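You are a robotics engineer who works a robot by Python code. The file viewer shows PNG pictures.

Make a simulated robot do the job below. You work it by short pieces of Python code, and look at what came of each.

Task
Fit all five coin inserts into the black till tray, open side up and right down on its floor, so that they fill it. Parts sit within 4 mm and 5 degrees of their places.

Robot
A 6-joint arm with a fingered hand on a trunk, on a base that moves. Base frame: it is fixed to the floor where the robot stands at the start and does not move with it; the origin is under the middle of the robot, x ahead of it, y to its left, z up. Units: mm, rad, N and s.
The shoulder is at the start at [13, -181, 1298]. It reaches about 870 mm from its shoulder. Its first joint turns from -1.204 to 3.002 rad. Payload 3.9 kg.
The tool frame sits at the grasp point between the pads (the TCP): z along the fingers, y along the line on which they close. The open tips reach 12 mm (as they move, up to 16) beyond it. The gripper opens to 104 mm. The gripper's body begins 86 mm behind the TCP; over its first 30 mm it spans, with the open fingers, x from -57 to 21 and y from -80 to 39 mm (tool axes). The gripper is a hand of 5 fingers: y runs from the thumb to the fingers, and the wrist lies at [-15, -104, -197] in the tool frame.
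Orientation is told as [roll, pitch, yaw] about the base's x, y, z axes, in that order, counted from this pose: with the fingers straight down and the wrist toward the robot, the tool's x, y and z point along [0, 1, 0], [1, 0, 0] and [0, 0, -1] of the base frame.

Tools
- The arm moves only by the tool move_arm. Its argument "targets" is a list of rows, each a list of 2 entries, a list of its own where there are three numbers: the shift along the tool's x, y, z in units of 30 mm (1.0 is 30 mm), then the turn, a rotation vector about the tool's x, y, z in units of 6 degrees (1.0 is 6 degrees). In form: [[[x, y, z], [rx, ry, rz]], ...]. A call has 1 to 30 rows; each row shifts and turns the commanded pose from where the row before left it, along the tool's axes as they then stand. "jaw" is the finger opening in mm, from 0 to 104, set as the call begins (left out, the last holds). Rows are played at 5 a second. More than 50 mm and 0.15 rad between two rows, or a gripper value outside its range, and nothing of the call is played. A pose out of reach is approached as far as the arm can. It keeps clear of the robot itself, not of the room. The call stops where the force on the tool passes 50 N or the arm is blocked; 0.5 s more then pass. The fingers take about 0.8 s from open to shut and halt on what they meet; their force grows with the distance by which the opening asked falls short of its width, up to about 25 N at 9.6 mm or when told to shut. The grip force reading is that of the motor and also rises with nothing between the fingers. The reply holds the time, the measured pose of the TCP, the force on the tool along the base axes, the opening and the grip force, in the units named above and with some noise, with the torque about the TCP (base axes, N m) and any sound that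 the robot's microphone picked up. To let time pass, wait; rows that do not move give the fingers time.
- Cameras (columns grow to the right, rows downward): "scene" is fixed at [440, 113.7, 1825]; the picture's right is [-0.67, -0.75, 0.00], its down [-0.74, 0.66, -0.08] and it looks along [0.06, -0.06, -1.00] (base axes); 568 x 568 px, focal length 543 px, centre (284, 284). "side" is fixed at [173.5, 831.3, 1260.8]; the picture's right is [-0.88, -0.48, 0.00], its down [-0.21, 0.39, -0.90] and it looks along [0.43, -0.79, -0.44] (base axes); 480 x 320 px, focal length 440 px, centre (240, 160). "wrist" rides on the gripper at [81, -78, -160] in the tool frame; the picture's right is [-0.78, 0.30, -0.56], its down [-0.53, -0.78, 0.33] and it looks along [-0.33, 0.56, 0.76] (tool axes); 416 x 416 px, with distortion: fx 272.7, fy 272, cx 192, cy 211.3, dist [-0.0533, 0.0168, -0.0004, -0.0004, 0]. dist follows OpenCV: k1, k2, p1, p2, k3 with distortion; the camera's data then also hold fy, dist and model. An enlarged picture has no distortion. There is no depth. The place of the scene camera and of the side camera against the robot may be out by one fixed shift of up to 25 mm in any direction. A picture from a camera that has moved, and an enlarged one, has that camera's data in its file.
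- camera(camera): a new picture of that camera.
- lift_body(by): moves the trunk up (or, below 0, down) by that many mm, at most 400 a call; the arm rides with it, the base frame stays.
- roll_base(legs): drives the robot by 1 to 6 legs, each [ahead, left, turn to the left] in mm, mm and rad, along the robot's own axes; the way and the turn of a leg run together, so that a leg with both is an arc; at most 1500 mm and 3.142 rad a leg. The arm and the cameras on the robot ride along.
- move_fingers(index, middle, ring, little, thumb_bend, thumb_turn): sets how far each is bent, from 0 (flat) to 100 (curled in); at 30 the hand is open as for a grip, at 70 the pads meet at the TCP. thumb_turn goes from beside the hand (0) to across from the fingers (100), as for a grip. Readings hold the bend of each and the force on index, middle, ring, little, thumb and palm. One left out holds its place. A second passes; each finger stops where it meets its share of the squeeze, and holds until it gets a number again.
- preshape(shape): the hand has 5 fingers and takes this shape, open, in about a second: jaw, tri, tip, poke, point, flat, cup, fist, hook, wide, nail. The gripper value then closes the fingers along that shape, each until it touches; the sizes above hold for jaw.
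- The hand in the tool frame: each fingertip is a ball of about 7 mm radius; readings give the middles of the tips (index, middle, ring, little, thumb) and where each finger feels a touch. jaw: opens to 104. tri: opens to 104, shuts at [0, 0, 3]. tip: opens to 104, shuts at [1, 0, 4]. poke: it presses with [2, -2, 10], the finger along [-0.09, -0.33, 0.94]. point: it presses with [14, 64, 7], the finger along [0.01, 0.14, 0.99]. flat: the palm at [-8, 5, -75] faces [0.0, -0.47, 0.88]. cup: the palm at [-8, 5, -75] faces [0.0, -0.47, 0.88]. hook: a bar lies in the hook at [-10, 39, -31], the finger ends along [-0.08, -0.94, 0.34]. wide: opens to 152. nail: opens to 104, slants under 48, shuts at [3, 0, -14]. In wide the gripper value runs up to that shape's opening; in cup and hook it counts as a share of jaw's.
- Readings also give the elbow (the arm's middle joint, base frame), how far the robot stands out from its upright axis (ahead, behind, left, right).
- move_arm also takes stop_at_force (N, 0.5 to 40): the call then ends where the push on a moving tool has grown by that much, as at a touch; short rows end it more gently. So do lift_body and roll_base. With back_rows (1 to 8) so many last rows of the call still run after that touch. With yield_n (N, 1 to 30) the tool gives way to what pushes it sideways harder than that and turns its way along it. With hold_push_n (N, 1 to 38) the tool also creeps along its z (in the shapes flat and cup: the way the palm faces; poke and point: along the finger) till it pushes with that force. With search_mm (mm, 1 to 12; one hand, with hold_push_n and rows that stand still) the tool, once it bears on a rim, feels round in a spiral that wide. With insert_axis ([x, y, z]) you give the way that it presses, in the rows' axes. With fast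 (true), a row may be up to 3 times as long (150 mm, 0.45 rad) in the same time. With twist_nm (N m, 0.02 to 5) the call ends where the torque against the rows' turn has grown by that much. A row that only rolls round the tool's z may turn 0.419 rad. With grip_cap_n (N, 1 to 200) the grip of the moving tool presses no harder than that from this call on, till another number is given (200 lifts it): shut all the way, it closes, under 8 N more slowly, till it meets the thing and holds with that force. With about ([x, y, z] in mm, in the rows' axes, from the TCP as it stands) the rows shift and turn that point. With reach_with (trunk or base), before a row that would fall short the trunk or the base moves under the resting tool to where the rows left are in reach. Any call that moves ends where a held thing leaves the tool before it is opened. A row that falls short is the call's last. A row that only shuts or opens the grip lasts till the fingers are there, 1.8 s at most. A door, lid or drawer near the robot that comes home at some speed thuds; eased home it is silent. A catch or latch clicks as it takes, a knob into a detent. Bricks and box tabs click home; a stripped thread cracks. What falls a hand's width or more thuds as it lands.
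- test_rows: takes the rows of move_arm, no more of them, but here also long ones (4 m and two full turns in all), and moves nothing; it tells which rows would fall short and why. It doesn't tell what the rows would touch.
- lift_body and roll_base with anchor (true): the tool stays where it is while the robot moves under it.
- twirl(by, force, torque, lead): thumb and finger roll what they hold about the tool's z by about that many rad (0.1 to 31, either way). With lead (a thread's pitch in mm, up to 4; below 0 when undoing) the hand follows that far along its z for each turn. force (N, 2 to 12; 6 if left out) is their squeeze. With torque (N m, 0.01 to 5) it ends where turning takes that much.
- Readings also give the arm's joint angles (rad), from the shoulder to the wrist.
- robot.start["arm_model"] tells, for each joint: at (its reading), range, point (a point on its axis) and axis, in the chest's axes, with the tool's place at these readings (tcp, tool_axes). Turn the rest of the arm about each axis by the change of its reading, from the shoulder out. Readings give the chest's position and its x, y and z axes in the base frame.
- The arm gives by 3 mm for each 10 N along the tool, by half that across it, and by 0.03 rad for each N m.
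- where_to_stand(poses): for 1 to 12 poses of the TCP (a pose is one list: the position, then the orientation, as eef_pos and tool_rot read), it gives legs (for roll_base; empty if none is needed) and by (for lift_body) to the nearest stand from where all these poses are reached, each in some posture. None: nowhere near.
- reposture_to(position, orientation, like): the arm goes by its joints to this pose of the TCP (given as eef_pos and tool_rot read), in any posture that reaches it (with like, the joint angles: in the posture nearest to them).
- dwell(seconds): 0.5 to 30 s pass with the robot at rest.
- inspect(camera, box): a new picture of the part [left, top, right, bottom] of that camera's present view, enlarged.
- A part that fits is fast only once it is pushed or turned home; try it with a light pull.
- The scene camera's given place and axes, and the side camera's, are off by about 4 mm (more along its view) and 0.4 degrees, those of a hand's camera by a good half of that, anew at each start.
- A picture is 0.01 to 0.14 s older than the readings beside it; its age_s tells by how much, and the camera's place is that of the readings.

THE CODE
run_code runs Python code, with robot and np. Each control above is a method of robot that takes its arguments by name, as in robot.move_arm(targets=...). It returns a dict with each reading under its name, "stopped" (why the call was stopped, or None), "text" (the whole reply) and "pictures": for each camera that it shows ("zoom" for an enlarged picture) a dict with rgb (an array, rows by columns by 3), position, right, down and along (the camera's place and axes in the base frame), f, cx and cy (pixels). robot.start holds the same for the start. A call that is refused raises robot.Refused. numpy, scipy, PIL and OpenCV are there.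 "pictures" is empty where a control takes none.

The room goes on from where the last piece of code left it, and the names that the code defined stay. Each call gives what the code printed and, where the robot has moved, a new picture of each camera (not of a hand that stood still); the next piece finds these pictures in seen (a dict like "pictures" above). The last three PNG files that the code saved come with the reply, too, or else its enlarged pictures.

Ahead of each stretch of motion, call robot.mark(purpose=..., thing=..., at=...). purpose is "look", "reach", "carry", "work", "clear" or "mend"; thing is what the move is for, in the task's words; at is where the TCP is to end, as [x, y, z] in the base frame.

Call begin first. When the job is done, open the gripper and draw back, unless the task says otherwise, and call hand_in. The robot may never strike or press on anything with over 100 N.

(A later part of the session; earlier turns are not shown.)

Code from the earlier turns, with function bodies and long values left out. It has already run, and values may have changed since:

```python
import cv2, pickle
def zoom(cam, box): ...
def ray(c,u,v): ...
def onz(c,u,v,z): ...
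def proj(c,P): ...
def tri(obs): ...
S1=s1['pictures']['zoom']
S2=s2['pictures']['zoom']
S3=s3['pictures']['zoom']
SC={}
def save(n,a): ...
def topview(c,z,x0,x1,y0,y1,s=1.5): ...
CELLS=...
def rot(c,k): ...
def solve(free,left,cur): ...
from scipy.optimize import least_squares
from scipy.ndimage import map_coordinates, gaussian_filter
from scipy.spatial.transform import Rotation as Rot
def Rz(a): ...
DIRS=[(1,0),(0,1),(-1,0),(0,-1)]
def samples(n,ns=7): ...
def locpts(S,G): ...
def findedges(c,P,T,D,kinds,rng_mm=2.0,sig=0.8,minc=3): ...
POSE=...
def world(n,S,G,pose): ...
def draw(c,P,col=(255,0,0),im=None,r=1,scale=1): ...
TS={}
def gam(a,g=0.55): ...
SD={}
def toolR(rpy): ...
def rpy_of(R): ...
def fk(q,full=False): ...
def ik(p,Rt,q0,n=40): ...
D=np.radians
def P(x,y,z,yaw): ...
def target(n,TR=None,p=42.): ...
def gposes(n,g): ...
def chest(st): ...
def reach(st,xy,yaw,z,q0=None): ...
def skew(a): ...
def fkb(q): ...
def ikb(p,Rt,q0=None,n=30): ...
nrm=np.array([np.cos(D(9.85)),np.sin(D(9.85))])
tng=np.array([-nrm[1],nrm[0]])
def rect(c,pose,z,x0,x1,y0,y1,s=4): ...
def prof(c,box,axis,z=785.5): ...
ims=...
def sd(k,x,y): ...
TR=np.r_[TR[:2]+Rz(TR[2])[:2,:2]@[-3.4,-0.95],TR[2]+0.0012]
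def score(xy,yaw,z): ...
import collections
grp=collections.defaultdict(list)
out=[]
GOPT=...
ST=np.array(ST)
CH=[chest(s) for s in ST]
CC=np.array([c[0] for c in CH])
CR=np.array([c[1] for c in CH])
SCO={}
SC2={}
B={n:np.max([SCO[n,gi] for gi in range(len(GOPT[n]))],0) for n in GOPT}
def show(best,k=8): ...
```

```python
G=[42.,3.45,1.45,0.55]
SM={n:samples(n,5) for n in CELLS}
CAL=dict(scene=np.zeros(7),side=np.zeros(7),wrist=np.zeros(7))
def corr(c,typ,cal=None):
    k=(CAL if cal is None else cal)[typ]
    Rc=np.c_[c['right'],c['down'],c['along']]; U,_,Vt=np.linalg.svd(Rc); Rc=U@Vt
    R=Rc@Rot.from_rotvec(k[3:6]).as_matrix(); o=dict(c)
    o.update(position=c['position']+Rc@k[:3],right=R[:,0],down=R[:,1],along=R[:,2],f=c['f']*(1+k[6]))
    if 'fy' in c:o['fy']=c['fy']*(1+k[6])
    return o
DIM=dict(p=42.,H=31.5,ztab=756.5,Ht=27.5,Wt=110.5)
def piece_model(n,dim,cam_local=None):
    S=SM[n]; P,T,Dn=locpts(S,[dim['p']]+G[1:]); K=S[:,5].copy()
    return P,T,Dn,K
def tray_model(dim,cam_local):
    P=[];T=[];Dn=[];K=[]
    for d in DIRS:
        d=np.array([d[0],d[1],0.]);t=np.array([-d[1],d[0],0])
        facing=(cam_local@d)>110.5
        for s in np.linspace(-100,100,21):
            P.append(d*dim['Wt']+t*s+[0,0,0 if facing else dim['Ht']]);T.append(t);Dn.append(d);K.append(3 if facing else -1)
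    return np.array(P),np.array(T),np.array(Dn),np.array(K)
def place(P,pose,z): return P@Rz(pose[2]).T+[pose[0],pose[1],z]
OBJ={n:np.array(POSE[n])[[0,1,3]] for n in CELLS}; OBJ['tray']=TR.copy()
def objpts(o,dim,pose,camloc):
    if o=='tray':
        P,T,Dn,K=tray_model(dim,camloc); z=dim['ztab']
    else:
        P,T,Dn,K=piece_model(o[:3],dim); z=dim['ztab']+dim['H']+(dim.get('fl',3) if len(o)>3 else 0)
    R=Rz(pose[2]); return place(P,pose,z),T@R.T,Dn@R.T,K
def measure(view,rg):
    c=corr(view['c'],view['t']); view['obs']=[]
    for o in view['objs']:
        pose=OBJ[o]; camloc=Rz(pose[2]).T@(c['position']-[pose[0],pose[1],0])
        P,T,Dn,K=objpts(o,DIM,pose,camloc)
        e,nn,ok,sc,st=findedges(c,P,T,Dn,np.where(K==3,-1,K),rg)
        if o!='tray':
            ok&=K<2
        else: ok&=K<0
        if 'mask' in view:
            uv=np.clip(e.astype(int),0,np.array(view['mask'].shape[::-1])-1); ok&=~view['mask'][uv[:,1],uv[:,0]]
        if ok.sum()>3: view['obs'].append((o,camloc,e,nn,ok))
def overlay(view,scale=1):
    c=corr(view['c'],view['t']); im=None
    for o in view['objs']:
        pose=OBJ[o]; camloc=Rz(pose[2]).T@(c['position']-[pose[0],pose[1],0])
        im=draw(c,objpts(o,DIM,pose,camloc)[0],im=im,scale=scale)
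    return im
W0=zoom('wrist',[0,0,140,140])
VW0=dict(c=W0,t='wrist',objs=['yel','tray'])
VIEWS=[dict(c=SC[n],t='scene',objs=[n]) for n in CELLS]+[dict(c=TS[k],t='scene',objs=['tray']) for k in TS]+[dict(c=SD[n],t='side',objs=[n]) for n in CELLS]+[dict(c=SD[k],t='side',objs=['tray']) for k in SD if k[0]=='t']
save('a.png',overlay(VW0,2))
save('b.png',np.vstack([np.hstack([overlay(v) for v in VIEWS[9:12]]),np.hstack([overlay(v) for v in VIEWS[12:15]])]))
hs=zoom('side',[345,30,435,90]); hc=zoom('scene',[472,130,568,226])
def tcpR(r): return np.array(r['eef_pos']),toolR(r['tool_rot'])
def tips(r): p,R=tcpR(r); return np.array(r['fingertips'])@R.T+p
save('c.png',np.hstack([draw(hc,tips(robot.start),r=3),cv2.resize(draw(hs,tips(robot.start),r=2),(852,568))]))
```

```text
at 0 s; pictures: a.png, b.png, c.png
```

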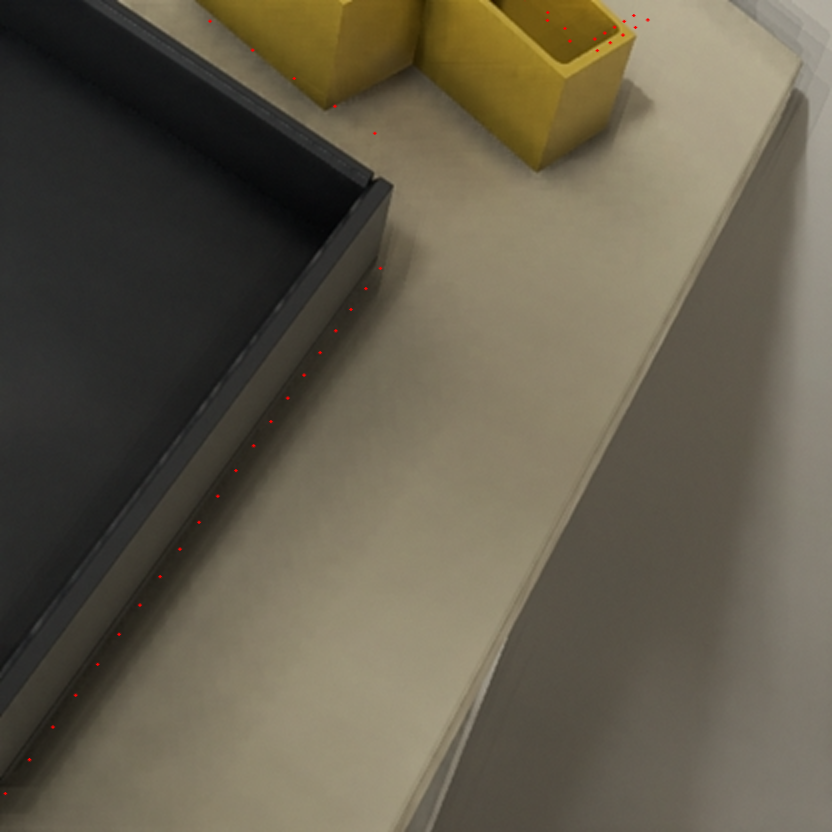

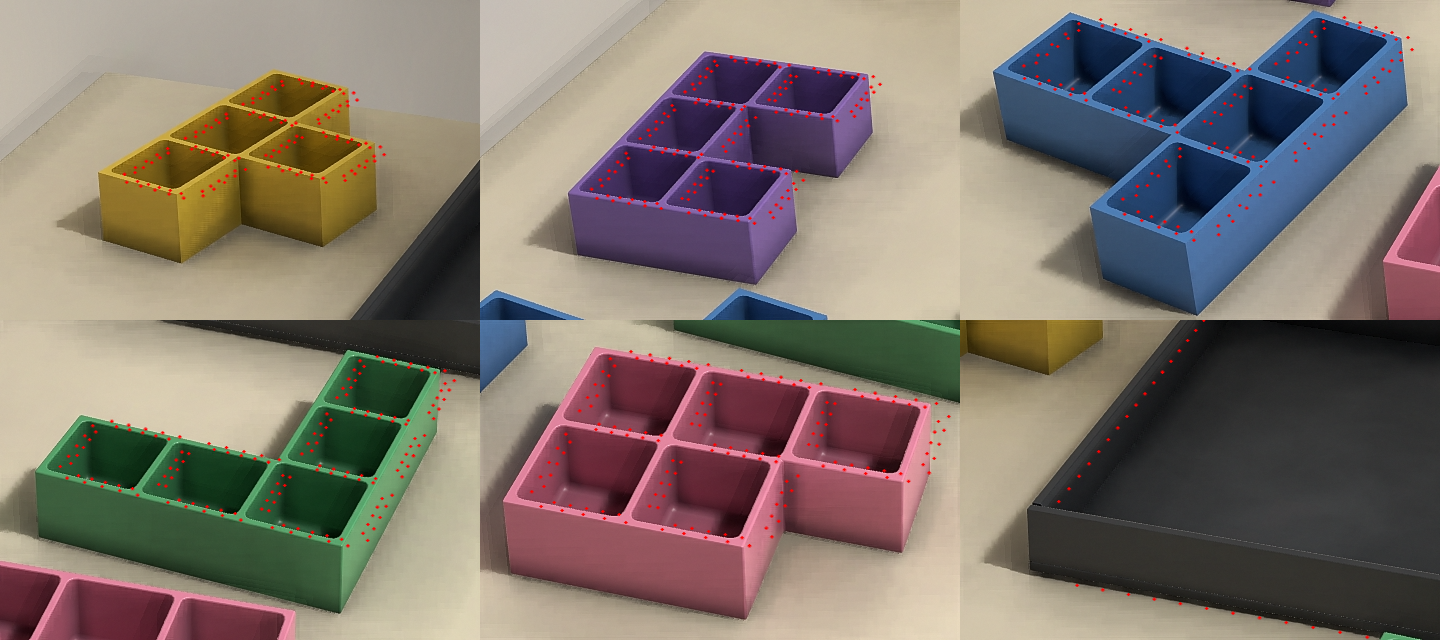

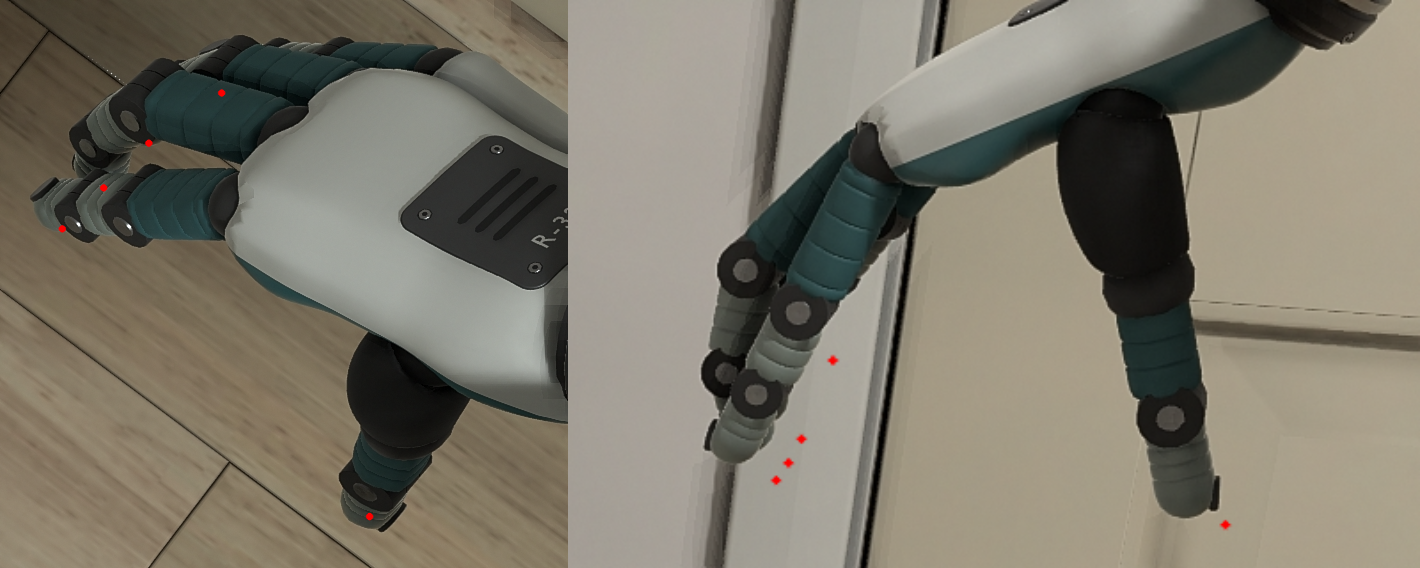

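```python
PTS=[] # (cam,type,object or None,point,uv,sigma px)
t0_=tips(robot.start)
PTS+=[(hc,'scene',None,t0_[0],(53,208),5),(hc,'scene',None,t0_[4],(368,506),5),(hs,'side',None,t0_[0],((735-568)/1.775,440/1.775),2.5),(hs,'side',None,t0_[4],((1183-568)/1.775,490/1.775),2.5)]
INIT=[(W0,'wrist','tray',(1,-1,1),(393/2,186/2),1),(W0,'wrist','yel',(-20.5,-62.5,0),(567/2,78/2),1),(W0,'wrist','yel',(20.5,-62.5,0),(635/2,37/2),1),(W0,'wrist','yel',(-20.5,-62.5,-1),(539/2,171/2),1),(W0,'wrist','yel',(-62.5,-20.5,-1),(326/2,109/2),1),
 (S1,'side','tray',(1,1,1),(43,212),2),(S1,'side','tray',(-1,1,1),(365,267),2),(S1,'side','tray',(-1,-1,1),(421,122),2),(S1,'side','tray',(1,-1,1),(148,84),2),
 (S2,'side','pnk',(62.5,62.5,0),(243,222),2),(S2,'side','blu',(20.5,62.5,0),(77,190),2),(S3,'side','pur',(20.5,62.5,0),(80,261),2),(S3,'side','yel',(20.5,62.5,0),(253,93),2)]
BOT=[]
for k,lp,b in [('pur',(-62.5,62.5,-1),(414,427)),('grn',(-20.5,20.5,-1),(1230,440)),('blu',(-20.5,62.5,-1),(356,953)),('pnk',(-20.5,62.5,-1),(1118,930))]:
    c,u,v=sd(k,*b); BOT.append((c,'side',k,lp,(u,v),1))
for k,lp,b in [('tFL',(1,1,1),(101,761)),('tNL',(-1,1,1),(1190,822)),('tNL',(-1,1,0),(1183,925)),('tFL',(1,1,0),(106,861))]:
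    c,u,v=sd(k,*b); BOT.append((c,'side','tray',lp,(u,v),1))
def ptw(o,lp,dim,obj):
    if o is None: return np.array(lp)
    if o=='tray': return place(np.array([[lp[0]*dim['Wt'],lp[1]*dim['Wt'],lp[2]*dim['Ht']]]),obj[o],dim['ztab'])[0]
    return place(np.array([[lp[0]*dim['p']/42,lp[1]*dim['p']/42,lp[2]*dim['H']]]),obj[o],dim['ztab']+dim['H'])[0]
def BA(views,pts,verbose=True):
    global CAL,DIM,OBJ
    on=[o for o in OBJ]; dn=list(DIM)
    vv=[v for v in views if v['t']=='wrist']
    def unpack(x):
        cal={t:x[7*i:7*i+7] for i,t in enumerate(CAL)}; k=21
        dim=dict(zip(dn,x[k:k+len(dn)])); k+=len(dn)
        obj={o:x[k+3*i:k+3*i+3] for i,o in enumerate(on)}; k+=3*len(on)
        return cal,dim,obj,x[k:].reshape(-1,6)
    gids=sorted({v.get('g',id(v)) for v in vv})
    x0=np.r_[np.concatenate([CAL[t] for t in CAL]),[DIM[d] for d in dn],np.concatenate([OBJ[o] for o in on]),np.zeros(6*len(gids))]
    def f(x,split=False):
        cal,dim,obj,dv=unpack(x); R=[]
        for v in views:
            cl=cal
            if v['t']=='wrist': cl={'wrist':cal['wrist']+np.r_[dv[gids.index(v.get('g',id(v)))],0]}
            c=corr(v['c'],v['t'],cl); rr=[np.zeros(0)]
            for o,camloc,e,nn,ok in v.get('obs',[]):
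                P=objpts(o,dim,obj[o],camloc)[0]; rr.append(((proj(c,P[ok])-e[ok])*nn[ok]).sum(1)/1.0)
            R.append(np.concatenate(rr))
        Q=[(proj(corr(c,t,cal),ptw(o,lp,dim,obj))[0]-uv)/s for c,t,o,lp,uv,s in pts]
        pr=[]
        sh=[np.c_[robot.start['pictures'][t]['right'],robot.start['pictures'][t]['down'],robot.start['pictures'][t]['along']]@cal[t][:3] for t in('scene','side')]
        pr+=list((sh[0]+sh[1])/2/12)+list((sh[0]-sh[1])/6)
        for t in('scene','side'): pr+=list(cal[t][3:6]/.006)+[cal[t][6]/.004]
        pr+=list(cal['wrist'][:3]/2)+list(cal['wrist'][3:6]/.004)+[cal['wrist'][6]/.004]
        pr+=[(dim['p']-42)/.3,(dim['H']-31.5)/1,(dim['Ht']-27.5)/1,(dim['Wt']-110.5)/1]
        if 'fl' in dim: pr+=[(dim['fl']-3)/1]
        pr+=list((dv/np.array([.25,.25,.25,.001,.001,.001])).ravel())
        pr+=[ (obj[o][k]-OBJ[o][k])/(100,100,1)[k] for o in on for k in range(3)]
        if split: return R,Q
        rob=lambda r: np.sign(r)*np.sqrt(2*.25*(np.sqrt(1+r*r/.25)-1))
        return np.concatenate([rob(np.concatenate(R))]+Q+[pr])
    r=least_squares(f,x0,x_scale='jac',max_nfev=15)
    CAL,DIM,OBJ,dv=unpack(r.x)
    if verbose:
        R,Q=f(r.x,True); print('med',[(v['t'][:2],len(a),float(np.median(np.abs(a)).round(2)) if len(a) else None) for v,a in zip(views,R)])
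        print('pts',np.round(Q,1).tolist()); 
        for t in CAL: print(t,CAL[t][:3].round(2),np.degrees(CAL[t][3:6]).round(3),CAL[t][6].round(4))
        print({k:round(float(v),2) for k,v in DIM.items()}); print({o:[*v[:2].round(2).tolist(),np.degrees(v[2]).round(2).item()] for o,v in OBJ.items()}); print('dv',np.c_[dv[:,:3],np.degrees(dv[:,3:])].round(2).tolist())
        sd_=np.sqrt(np.diag(np.linalg.pinv(r.jac.T@r.jac))); print('sd ztab',sd_[21+dn.index('ztab')].round(2),'obj',sd_[21+len(dn):21+len(dn)+3].round(3))
for v in VIEWS[:9]: measure(v,1.5)
BA(VIEWS,PTS+INIT+BOT,False)
for rg in (2,1.2):
    for v in VIEWS: measure(v,rg)
    BA(VIEWS,PTS+INIT[:5]+BOT,rg<2)
save('a.png',overlay(VW0,2))
save('b.png',np.vstack([np.hstack([overlay(v) for v in VIEWS[9:12]]),np.hstack([overlay(v) for v in VIEWS[12:15]])]))
```

```text
med [('sc', 80, 0.22), ('sc', 98, 0.26), ('sc', 100, 0.32), ('sc', 100, 0.31), ('sc', 100, 0.24), ('sc', 11, 2.46), ('sc', 24, 1.85), ('sc', 21, 0.31), ('sc', 11, 0.35), ('si', 80, 0.15), ('si', 100, 0.13), ('si', 100, 0.24), ('si', 100, 0.11), ('si', 100, 0.15), ('si', 15, 0.5), ('si', 0, None), ('si', 17, 0.44), ('si', 0, None)]
pts [[0.4, 0.6], [-0.7, -1.3], [0.4, 0.7], [0.2, -0.7], [0.6, -0.6], [-0.5, 1.0], [0.9, -0.6], [-0.6, 0.1], [-0.3, 0.0], [0.6, -0.4], [0.9, 0.1], [-0.6, -1.4], [1.2, -0.6], [-0.1, 0.9], [0.9, 4.0], [0.4, 3.2], [-0.5, -1.1]]
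scene [6.97 5.48 3.42] [ 0.084 -0.203  0.   ] 0.0004
side [12.68  3.72 -0.39] [-0.322 -0.091  0.03 ] -0.0011
wrist [1.22 0.04 0.47] [-0.076  0.093  0.099] 0.0008
{'p': 42.22, 'H': 30.96, 'ztab': 750.13, 'Ht': 27.42, 'Wt': 110.91}
{'yel': [769.66, -20.1, -2.07], 'pur': [731.49, 245.45, 13.54], 'blu': [606.18, 391.37, 2.85], 'grn': [442.33, 259.86, 7.1], 'pnk': [473.89, 352.47, 14.02], 'tray': [538.16, 12.57, 10.21]}
dv []
sd ztab 1.27 obj [1.833 1.812 0.003]
at 0 s; pictures: a.png, b.png
```

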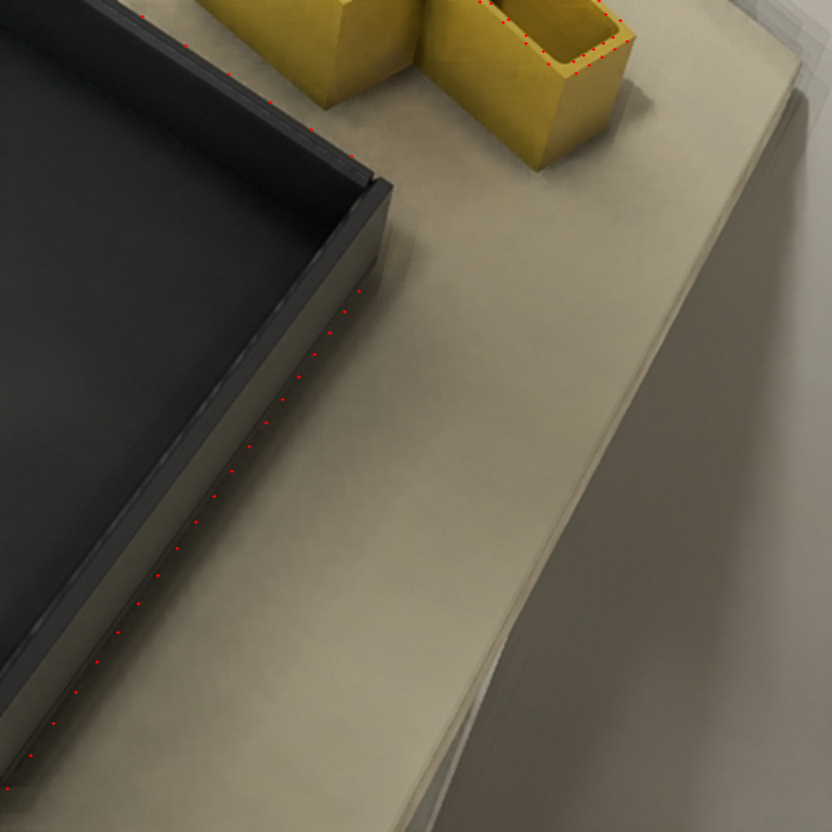

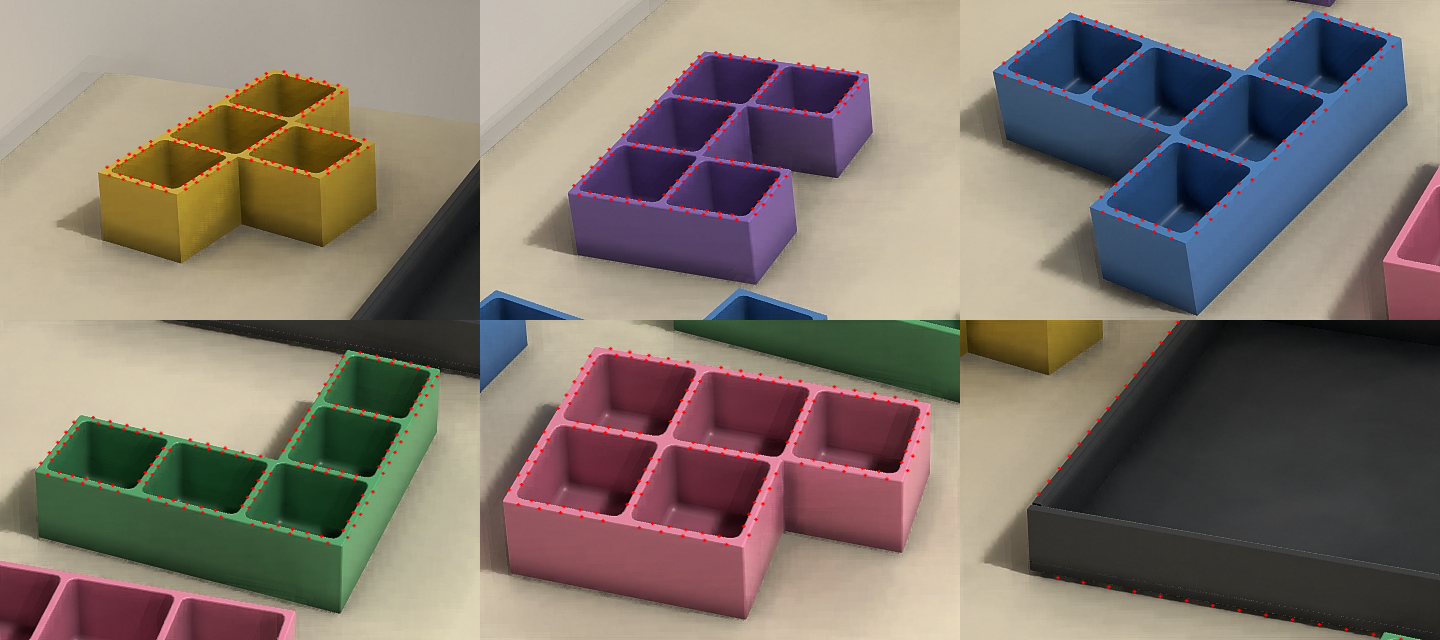

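```python
def leg(cur,goal):
    th=goal[2]-cur[2]; d=Rz(-cur[2])[:2,:2]@(np.array(goal[:2])-cur[:2])
    V=np.eye(2) if abs(th)<1e-6 else np.array([[np.sin(th),-(1-np.cos(th))],[1-np.cos(th),np.sin(th)]])/th
    return [*np.linalg.solve(V,d).tolist(),float(th)]
L=leg(np.array([0,0,0.]),[16,215,D(31)]);print(L)
robot.mark(purpose='reach',thing='purple coin insert',at=[490,130,939])
r=robot.roll_base(legs=[L]); print(r['text'])
```

```text
[73.77086316117928, 205.4009369094715, 0.5410520681182421]
t: 2.4
eef_pos: [488.3, 131.0, 939.6]
tool_rot: [0.002, -0.001, 0.544]
contact_force: [-1.1, 0.9, -0.6]
wrist_torque: [0.0, -0.04, 0.0]
width: 103.6
finger_force: 0.1
shape: jaw
bend: [30.0, 30.0, 30.0, 30.0, 30.0, 97.0]
finger forces: [0.1, 0.0, 0.0, 0.1, 0.0, 0.0]
fingertips: [[5.8, 58.0, 3.9], [-10.8, 58.8, 3.2], [-28.0, 59.7, 0.7], [-42.7, 57.0, -18.8], [-0.3, -59.0, 1.2]]
joint angles: [-0.323, 0.775, 0.0, 2.361, 0.421, -1.265, 0.548]
elbow: [198.8, -156.1, 1065.7]
trunk travel left (down, up): [-400.0, 57.0]
robot x, y, heading: [12.3, 217.4, 0.542]
stands out: [437.0, 316.0, 287.0, 495.0]
chest position: [-5.2, 198.5, 1297.7]
chest axes: [[0.8555, 0.5177, -0.0096], [-0.5177, 0.8555, 0.0025], [0.0095, 0.0028, 1.0]]
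at 2 s; pictures: scene, wrist, side
```

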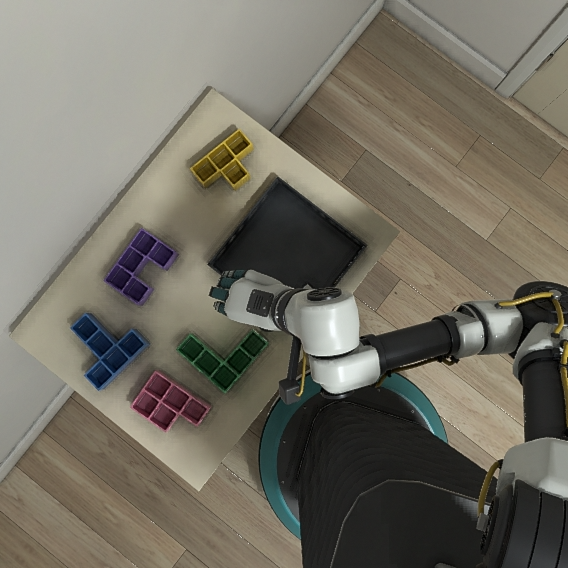

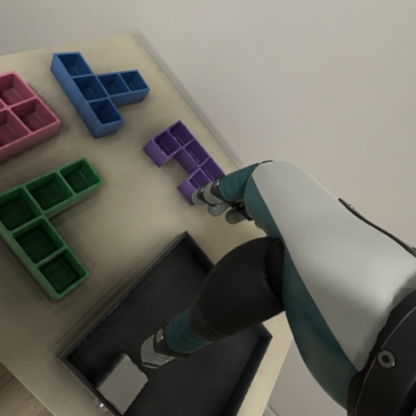

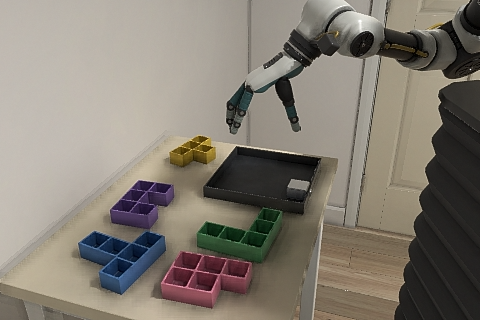

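```python
LAST=r
def autozoom(cam,P,margin=8,c0=None,minw=None):
    c0=corr(seen[cam] if c0 is None else c0,cam); uv=proj(c0,P); H,W=c0['rgb'].shape[:2]
    lo=uv.min(0)-margin;hi=uv.max(0)+margin; ctr=(lo+hi)/2
    w=max(hi[0]-lo[0],(hi[1]-lo[1])*W/H,W/6); w=min(w,W); h=w*H/W
    x0=np.clip(ctr[0]-w/2,0,W-w);y0=np.clip(ctr[1]-h/2,0,H-h)
    return zoom(cam,[float(x0),float(y0),float(x0+w),float(y0+h)])
def opts(o): return objpts(o,DIM,OBJ[o],np.zeros(3))[0]
WV=[]
for n in ('blu','pur','grn','pnk'):
    WV.append(dict(c=autozoom('wrist',opts(n)),t='wrist',objs=[n],g=1))
def handmask(c):
    hsv=cv2.cvtColor(c['rgb'],cv2.COLOR_RGB2HSV); return hsv
for rg in (3,2,1.2):
    for v in WV: measure(v,rg)
    BA(VIEWS+WV,PTS+INIT[:5]+BOT[:4],rg<2)
save('a.png',np.hstack([overlay(v) for v in WV]))
def rel_rows(p,R,poses):
    rows=[]
    for p2,R2 in poses:
        rows.append([(R.T@(np.array(p2)-p)/30).tolist(),(Rot.from_matrix(R.T@R2).as_rotvec()/D(6)).tolist()]); p,R=np.array(p2),R2
    return rows
p,R=tcpR(LAST)
for n in CELLS: POSE[n]=np.array([OBJ[n][0],OBJ[n][1],781,OBJ[n][2]])
TR=OBJ['tray'].copy()
for n,gi in (('pur',0),('grn',5),('grn',2),('grn',0),('blu',0),('pnk',1),('pnk',0),('yel',0)):
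    (xy,a),(xy2,a2)=gposes(n,GOPT[n][gi])
    ps=[(np.r_[xy,825],toolR([0,0,a])),(np.r_[xy,770],toolR([0,0,a])),(np.r_[xy,825],toolR([0,0,a])),(np.r_[xy2,825],toolR([0,0,a2])),(np.r_[xy2,773],toolR([0,0,a2]))]
    print(n,gi,xy.round(0),np.degrees(a).round(0),xy2.round(0),np.degrees(a2).round(0),robot.test_rows(targets=rel_rows(p,R,ps))['text'])
```

```text
med [('sc', 80, 0.23), ('sc', 98, 0.32), ('sc', 100, 0.31), ('sc', 100, 0.35), ('sc', 100, 0.29), ('sc', 11, 0.19), ('sc', 24, 0.12), ('sc', 21, 0.11), ('sc', 11, 0.11), ('si', 80, 0.12), ('si', 100, 0.18), ('si', 100, 0.2), ('si', 100, 0.15), ('si', 100, 0.21), ('si', 15, 0.15), ('si', 0, None), ('si', 17, 0.07), ('si', 0, None), ('wr', 100, 0.26), ('wr', 87, 0.29), ('wr', 90, 0.14), ('wr', 43, 0.31)]
pts [[0.5, 0.3], [-0.1, -1.5], [0.3, 0.9], [0.6, -0.5], [1.0, 0.8], [-0.4, 0.5], [1.2, -0.9], [-0.8, 0.1], [-0.4, -0.2], [0.6, 0.3], [0.8, 1.0], [-0.5, -0.6], [1.3, 0.1]]
scene [8.43 3.44 6.08] [ 0.082 -0.26   0.247] 0.0017
side [8.74 1.9  3.88] [-0.338  0.156  0.108] 0.0002
wrist [2.25 0.6  0.91] [-0.061  0.102  0.124] 0.0034
{'p': 42.05, 'H': 31.23, 'ztab': 750.57, 'Ht': 25.91, 'Wt': 111.05}
{'yel': [769.33, -22.56, -2.33], 'pur': [732.52, 242.03, 13.29], 'blu': [608.38, 387.99, 2.6], 'grn': [444.6, 257.57, 6.88], 'pnk': [476.42, 349.7, 13.78], 'tray': [539.34, 11.37, 9.92]}
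dv [[-0.04, -0.03, -0.04, 0.02, -0.03, -0.01]]
sd ztab 1.09 obj [1.314 1.312 0.002]
pur 0 [712. 237.] 13.0 [609. -19.] 10.0 every row is in reach
fingertips at the last pose, as now bent (base frame): [[665.0, -2.0, 771.0], [669.0, -19.0, 770.0], [672.0, -35.0, 774.0], [673.0, -51.0, 793.0], [551.0, -28.0, 772.0]]
grn 5 [480. 241.] -83.0 [486. -49.] 10.0 would fall short: row 1, 2, 3, 4 (row 1: the arm would meet the robot's body; short by 113.0 mm and 1.414 rad; another posture of the arm reaches the last pose; with reach_with the robot looks for a place from which the rows are in reach)
fingertips at the last pose, as now bent (base frame): [[543.0, -32.0, 771.0], [547.0, -49.0, 770.0], [550.0, -65.0, 774.0], [550.0, -81.0, 793.0], [429.0, -58.0, 772.0]]
grn 2 [451. 237.] -83.0 [491. -78.] 10.0 would fall short: row 1, 2, 3, 4, 5 (row 1: the arm would meet the robot's body; short by 117.0 mm and 1.449 rad; another posture of the arm reaches the last pose; with reach_with the robot looks for a place from which the rows are in reach)
fingertips at the last pose, as now bent (base frame): [[548.0, -61.0, 771.0], [552.0, -78.0, 770.0], [555.0, -94.0, 774.0], [555.0, -109.0, 793.0], [434.0, -87.0, 772.0]]
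grn 0 [466. 256.] 7.0 [472. -64.] 100.0 would fall short: row 1, 2, 3, 4 (row 1: the arm would meet the robot's body; short by 84.0 mm and 0.209 rad; another posture of the arm reaches the last pose; with reach_with the robot looks for a place from which the rows are in reach)
fingertips at the last pose, as now bent (base frame): [[456.0, -7.0, 771.0], [473.0, -3.0, 770.0], [490.0, 0.0, 774.0], [505.0, 0.0, 793.0], [483.0, -121.0, 772.0]]
blu 0 [629. 389.] 3.0 [487.  66.] -80.0 would fall short: row 4, 5 (row 4: the arm would meet the robot's body; short by 284.0 mm and 1.169 rad; another posture of the arm reaches the last pose; with reach_with the robot looks for a place from which the rows are in reach)
fingertips at the last pose, as now bent (base frame): [[504.0, 11.0, 771.0], [487.0, 7.0, 770.0], [470.0, 4.0, 774.0], [455.0, 4.0, 793.0], [478.0, 125.0, 772.0]]
pnk 1 [475. 371.] 104.0 [574.  81.] 100.0 every row is in reach
fingertips at the last pose, as now bent (base frame): [[559.0, 139.0, 771.0], [575.0, 143.0, 770.0], [592.0, 146.0, 774.0], [607.0, 146.0, 793.0], [585.0, 24.0, 772.0]]
pnk 0 [495. 363.] 14.0 [593.  72.] 10.0 would fall short: row 1, 2, 3, 4 (row 1: the arm would meet the robot's body; short by 164.0 mm and 0.192 rad; another posture of the arm reaches the last pose; with reach_with the robot looks for a place from which the rows are in reach)
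fingertips at the last pose, as now bent (base frame): [[650.0, 89.0, 771.0], [654.0, 72.0, 770.0], [656.0, 56.0, 774.0], [657.0, 41.0, 793.0], [535.0, 63.0, 772.0]]
yel 0 [748. -22.] -2.0 [543.  -9.] -80.0 every row is in reach
fingertips at the last pose, as now bent (base frame): [[560.0, -64.0, 771.0], [543.0, -68.0, 770.0], [526.0, -71.0, 774.0], [511.0, -72.0, 793.0], [534.0, 50.0, 772.0]]
at 2 s; pictures: scene, wrist, side, a.png
```

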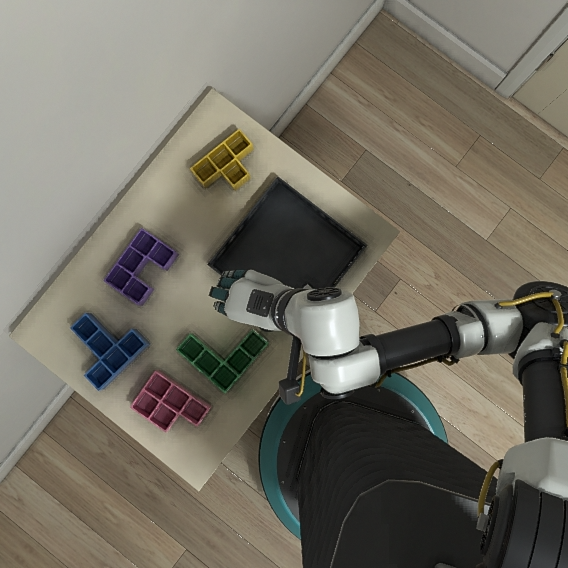

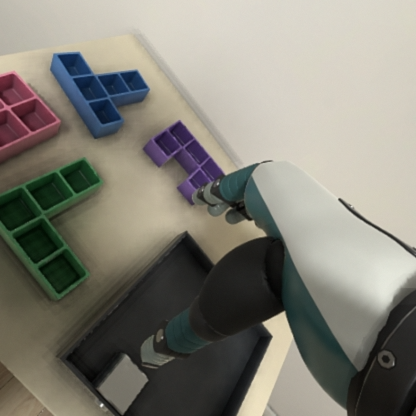

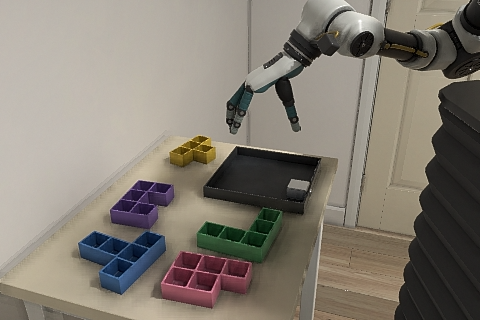

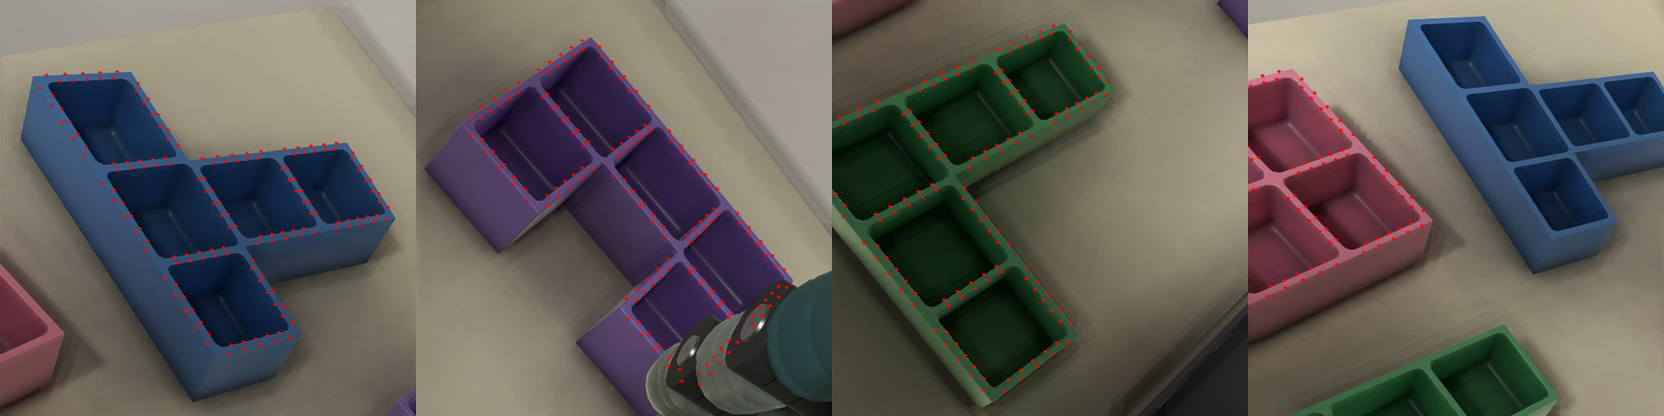

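```python
robot.mark(purpose='reach',thing='purple coin insert',at=[712,237,815])
r=robot.preshape(shape='tri'); print(r['text']); LAST=r
def handpts(r):
    p,R=tcpR(r); return np.array([[x,y,z] for x in(-50,25) for y in(-70,70) for z in(-70,15)])@R.T+p
a=autozoom('side',handpts(r)); b=autozoom('scene',handpts(r)); w=robot.camera(camera='wrist')['pictures']['wrist']
save('a.png',np.hstack([cv2.resize(draw(corr(a,'side'),tips(r),r=2),(852,568)),draw(corr(b,'scene'),tips(r),r=3),cv2.resize(draw(corr(w,'wrist'),tips(r),r=2),(568,568))]))
```

```text
t: 3.3
eef_pos: [490.8, 129.2, 940.2]
tool_rot: [0.002, -0.001, 0.544]
contact_force: [0.5, 1.6, -0.5]
wrist_torque: [0.0, -0.01, -0.03]
width: 102.2
finger_force: 0.1
shape: tri
bend: [31.0, 30.0, 92.0, 92.0, 30.0, 97.0]
finger forces: [0.0, 0.1, 0.1, 0.0, 0.1, 0.0]
fingertips: [[9.0, 57.9, 2.6], [-9.0, 59.2, 4.4], [-24.3, -6.4, -50.3], [-36.6, -9.0, -55.7], [-0.3, -59.0, 1.2]]
joint angles: [-0.323, 0.777, 0.0, 2.361, 0.421, -1.264, 0.55]
elbow: [197.2, -158.1, 1064.5]
trunk travel left (down, up): [-400.0, 57.0]
robot x, y, heading: [12.3, 217.3, 0.542]
stands out: [436.0, 316.0, 287.0, 496.0]
chest position: [-4.6, 197.4, 1296.0]
chest axes: [[0.8555, 0.5177, -0.0093], [-0.5177, 0.8556, 0.0033], [0.0097, 0.002, 1.0]]
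at 3 s; pictures: scene, wrist, side, a.png
```

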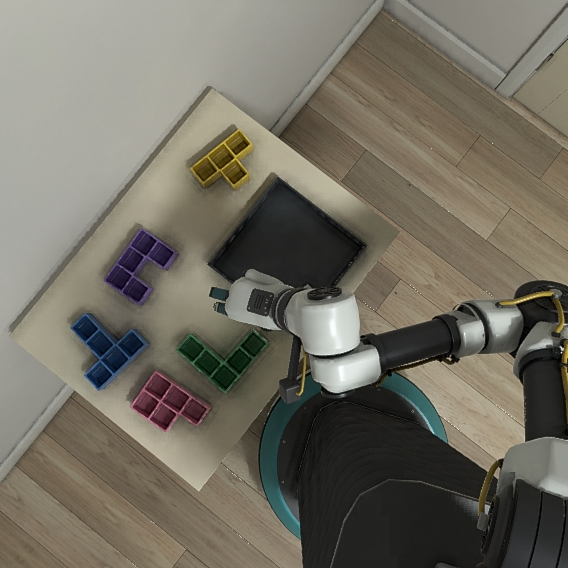

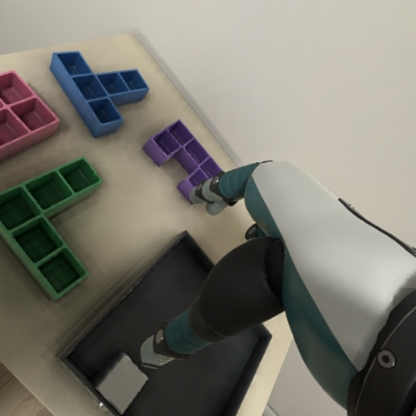

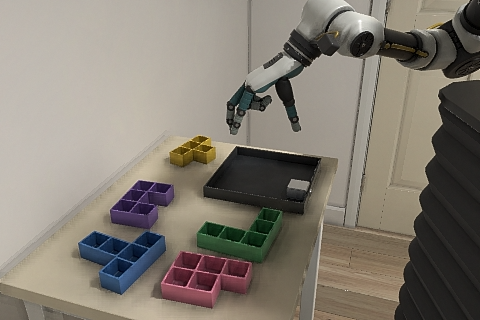

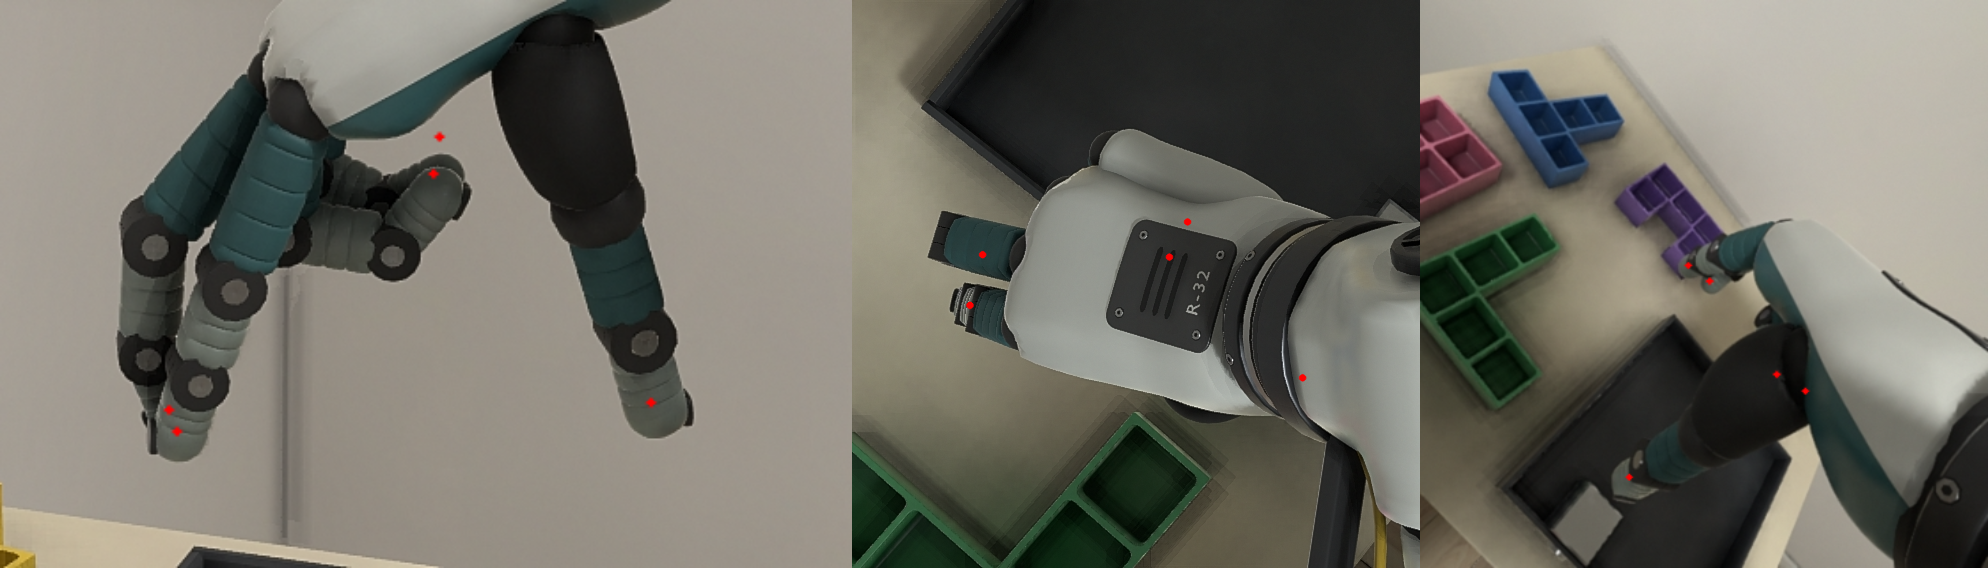

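```python
rr=[robot.camera(camera='wrist') for _ in range(8)]
print(rr[0].keys()); print(rr[0]['text'])
for x in rr:
    w=x['pictures']['wrist']; print(x.get('t'),x.get('eef_pos'),w['position'],w['along'],w['right'])
print(WV[0]['c']['position'],WV[1]['c']['position'],WV[1]['c']['along'])
```

```text
dict_keys(['stopped', 'text', 'taken', 'pictures'])
taken
None None [ 382.1  158.1 1099.4] [ 0.6484  0.0044 -0.7614] [ 0.656  -0.5108  0.5557]
None None [ 382.1  158.1 1099.4] [ 0.6484  0.0044 -0.7614] [ 0.656  -0.5108  0.5557]
None None [ 382.1  158.1 1099.4] [ 0.6484  0.0044 -0.7614] [ 0.656  -0.5108  0.5557]
None None [ 382.1  158.1 1099.4] [ 0.6484  0.0044 -0.7614] [ 0.656  -0.5108  0.5557]
None None [ 382.1  158.1 1099.4] [ 0.6484  0.0044 -0.7614] [ 0.656  -0.5108  0.5557]
None None [ 382.1  158.1 1099.4] [ 0.6484  0.0044 -0.7614] [ 0.656  -0.5108  0.5557]
None None [ 382.1  158.1 1099.4] [ 0.6484  0.0044 -0.7614] [ 0.656  -0.5108  0.5557]
None None [ 382.1  158.1 1099.4] [ 0.6484  0.0044 -0.7614] [ 0.656  -0.5108  0.5557]
[ 380.7  159.5 1099.7] [ 380.7  159.5 1099.7] [ 0.6479  0.0038 -0.7617]
at 3 s; pictures: none, as the robot has not moved
```

```python
def camfit(views,its=(3,2,1.2)):
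    # pose offset of the wrist camera (world shift, world rotvec) from static objects
    x=np.zeros(6)
    def adj(c,x):
        c=dict(c); R=Rot.from_rotvec(x[3:]).as_matrix()
        c.update(position=c['position']+x[:3],right=R@c['right'],down=R@c['down'],along=R@c['along']); return c
    for rg in its:
        vs=[dict(v,c=adj(v['c'],x)) for v in views]
        for v in vs: measure(v,rg)
        def f(y):
            out=[]
            for v0,v in zip(views,vs):
                c=corr(adj(v0['c'],y),'wrist')
                for o,cl,e,nn,ok in v['obs']: out.append(((proj(c,objpts(o,DIM,OBJ[o],cl)[0][ok])-e[ok])*nn[ok]).sum(1))
            return np.concatenate(out)
        r=least_squares(f,x,loss='soft_l1',f_scale=.4,x_scale='jac'); x=r.x
    return x,np.median(np.abs(r.fun))
WV2=[dict(c=autozoom('wrist',opts(n)),t='wrist',objs=[n],g=2) for n in ('blu','pur','grn','pnk')]
for V in (WV,WV2):
    x,m=camfit(V); print(V[0]['c']['position'],x[:3].round(2),np.degrees(x[3:]).round(3),m, (V[0]['c']['position']+x[:3]).round(2))
def cam2tcp(c):
    Rc=np.c_[c['right'],c['down'],c['along']]; return Rc
for r_,c in ((robot.start,robot.start['pictures']['wrist']),(dict(eef_pos=[488.3,131.0,939.6],tool_rot=[.002,-.001,.544]),WV[0]['c']),(LAST,WV2[0]['c'])):
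    p,R=tcpR(r_); print((R.T@(c['position']-p)).round(2),Rot.from_matrix(R.T@cam2tcp(c)).as_rotvec().round(4))
```

```text
[ 380.7  159.5 1099.7] [-0.03  0.03  0.  ] [0.022 0.018 0.027] 0.2298273858685734 [ 380.67  159.53 1099.7 ]
[ 382.1  158.1 1099.4] [-1.    0.35  0.14] [ 0.074  0.083 -0.108] 0.23842109804009842 [ 381.1   158.45 1099.54]
[  81.8   -77.26 -160.21] [-0.6752  0.6702  2.5056]
[  80.4   -77.16 -160.02] [-0.6728  0.672   2.5075]
[  81.31  -77.89 -159.12] [-0.6732  0.6718  2.5049]
at 3 s; pictures: 065_zoom.png, 066_zoom.png, 067_zoom.png
```

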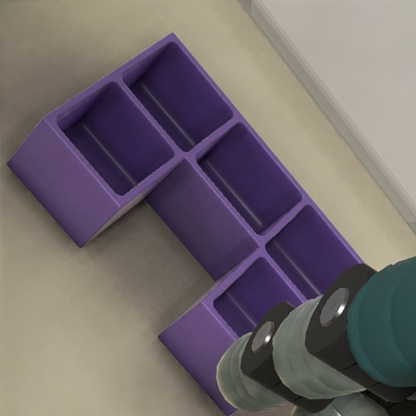

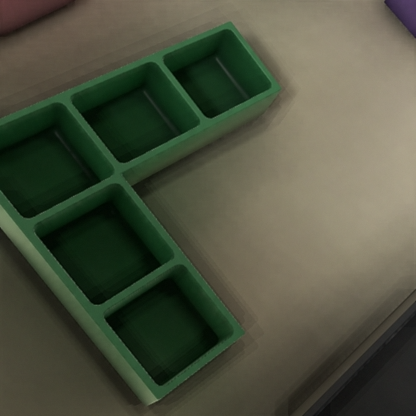

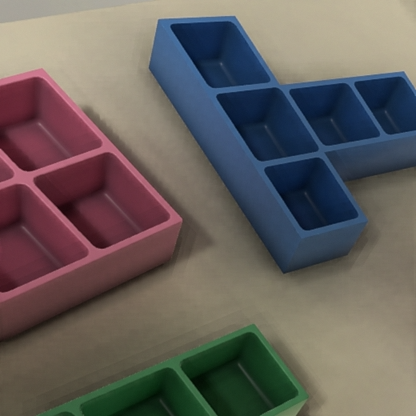

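```python
from scipy.spatial.transform import Slerp
def smooth_path(p0,R0_,p1,R1,via=(),step=38,rstep=0.12,nmin=2,rspan=(0,1)):
    ctrl=np.array([p0,*via,p1],float); n=len(ctrl)-1
    from math import comb
    t=np.linspace(0,1,400); Bz=sum(comb(n,k)*(t**k*(1-t)**(n-k))[:,None]*ctrl[k] for k in range(n+1))
    s=np.r_[0,np.cumsum(np.linalg.norm(np.diff(Bz,axis=0),axis=1))]; Ltot=max(s[-1],1e-6)
    rv=Rot.from_matrix(R0_.T@R1).as_rotvec(); ang=np.linalg.norm(rv)
    for N in range(nmin,31):
        u=np.arange(N+1)/N; u=0.45*u+0.55*(u*u*(3-2*u))
        w=np.clip((u-rspan[0])/(rspan[1]-rspan[0]),0,1)
        if np.diff(u).max()*Ltot<=step and np.diff(w).max()*ang<=rstep: break
    return [(np.array([np.interp(ui*Ltot,s,Bz[:,k]) for k in range(3)]),R0_@Rot.from_rotvec(rv*wi).as_matrix()) for ui,wi in zip(u[1:],w[1:])]
def brief(r):
    print({k:r[k] for k in ('t','stopped','eef_pos','tool_rot','contact_force','wrist_torque','width','finger_force','finger forces','fingertips','joint angles') if k in r})
    ex=[l for l in r['text'].split('\n') if l.split(':')[0] not in r]
    if ex: print(ex)
CMD=None  # commanded pose estimate
def run(poses,start=None,hold=0,**kw):
    global LAST,CMD
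    p,R=start if start is not None else (CMD if CMD is not None else tcpR(LAST))
    rows=rel_rows(p,R,poses)+[[[0,0,0],[0,0,0]]]*hold
    r=robot.move_arm(targets=rows,**kw); LAST=r
    CMD=poses[-1] if (r['stopped'] is None and poses) else (CMD if not poses and r['stopped'] is None else None)
    brief(r); return r
def gpose(n,lp,dyaw,z,pose=None):
    o=OBJ[n] if pose is None else pose
    return place(np.array([[lp[0],lp[1],0.]]),o,z)[0],toolR([0,0,o[2]+D(dyaw)])
p0=np.array([489.6,129.9,939.8]);R0c=toolR([.002,-.001,.544])
p1,R1=gpose('pur',(-19,0),0,803)
path=smooth_path(p0,R0c,p1,R1,via=[p1+[0,0,70]])
print(len(path),robot.test_rows(targets=rel_rows(p0,R0c,path))['text'])
robot.mark(purpose='reach',thing='purple coin insert',at=p1.round(1).tolist())
r=run(path,start=(p0,R0c),jaw=16); print(p1,rpy_of(R1))
def look3(r,fn='a.png',P=None):
    p,R=tcpR(r)
    if P is None: P=np.array([[x,y,z] for x in(-45,45) for y in(-45,45) for z in(-35,35)])@R.T+p
    a=autozoom('side',P,c0=r['pictures']['side']); w=autozoom('wrist',P,c0=r['pictures']['wrist'],margin=0)
    save(fn,np.hstack([cv2.resize(draw(corr(a,'side'),tips(r)[[0,1,4]],r=1),(960,640),interpolation=cv2.INTER_CUBIC),cv2.resize(draw(corr(w,'wrist'),tips(r)[[0,1,4]],r=1),(640,640),interpolation=cv2.INTER_CUBIC)]))
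    return a,w
a,w=look3(r)
```

```text
10 every row is in reach
fingertips at the last pose, as now bent (base frame): [[768.0, 262.0, 801.0], [773.0, 245.0, 800.0], [712.0, 214.0, 854.0], [713.0, 202.0, 860.0], [656.0, 226.0, 802.0]]
{'t': 6.5, 'stopped': None, 'eef_pos': [713.1, 239.7, 803.4], 'tool_rot': [-0.003, 0.001, 0.231], 'contact_force': [0.3, -0.3, 0.1], 'wrist_torque': [0.04, -0.01, -0.03], 'width': 16.2, 'finger_force': 0.1, 'finger forces': [0.1, 0.1, 0.1, 0.1, 0.1, 0.0], 'fingertips': [[9.1, 15.5, 4.3], [-8.5, 15.8, 3.9], [-24.4, -7.7, -54.5], [-37.2, -7.7, -61.4], [0.0, -15.9, 2.1]], 'joint angles': [0.557, 0.148, 0.0, 0.981, -0.052, -0.908, 0.295]}
[714.02715936 237.65833227 803.        ] [0.         0.         0.23191471]
Traceback (most recent call last):
  File "code23", line 40, in <module>
    a,w=look3(r)
        ~~~~~^^^
  File "code23", line 37, in look3
    a=autozoom('side',P,c0=r['pictures']['side']); w=autozoom('wrist',P,c0=r['pictures']['wrist'],margin=0)
                           ~~~~~~~~~~~~~^^^^^^^^
KeyError: 'side'
at 6 s; pictures: scene, wrist, side
```

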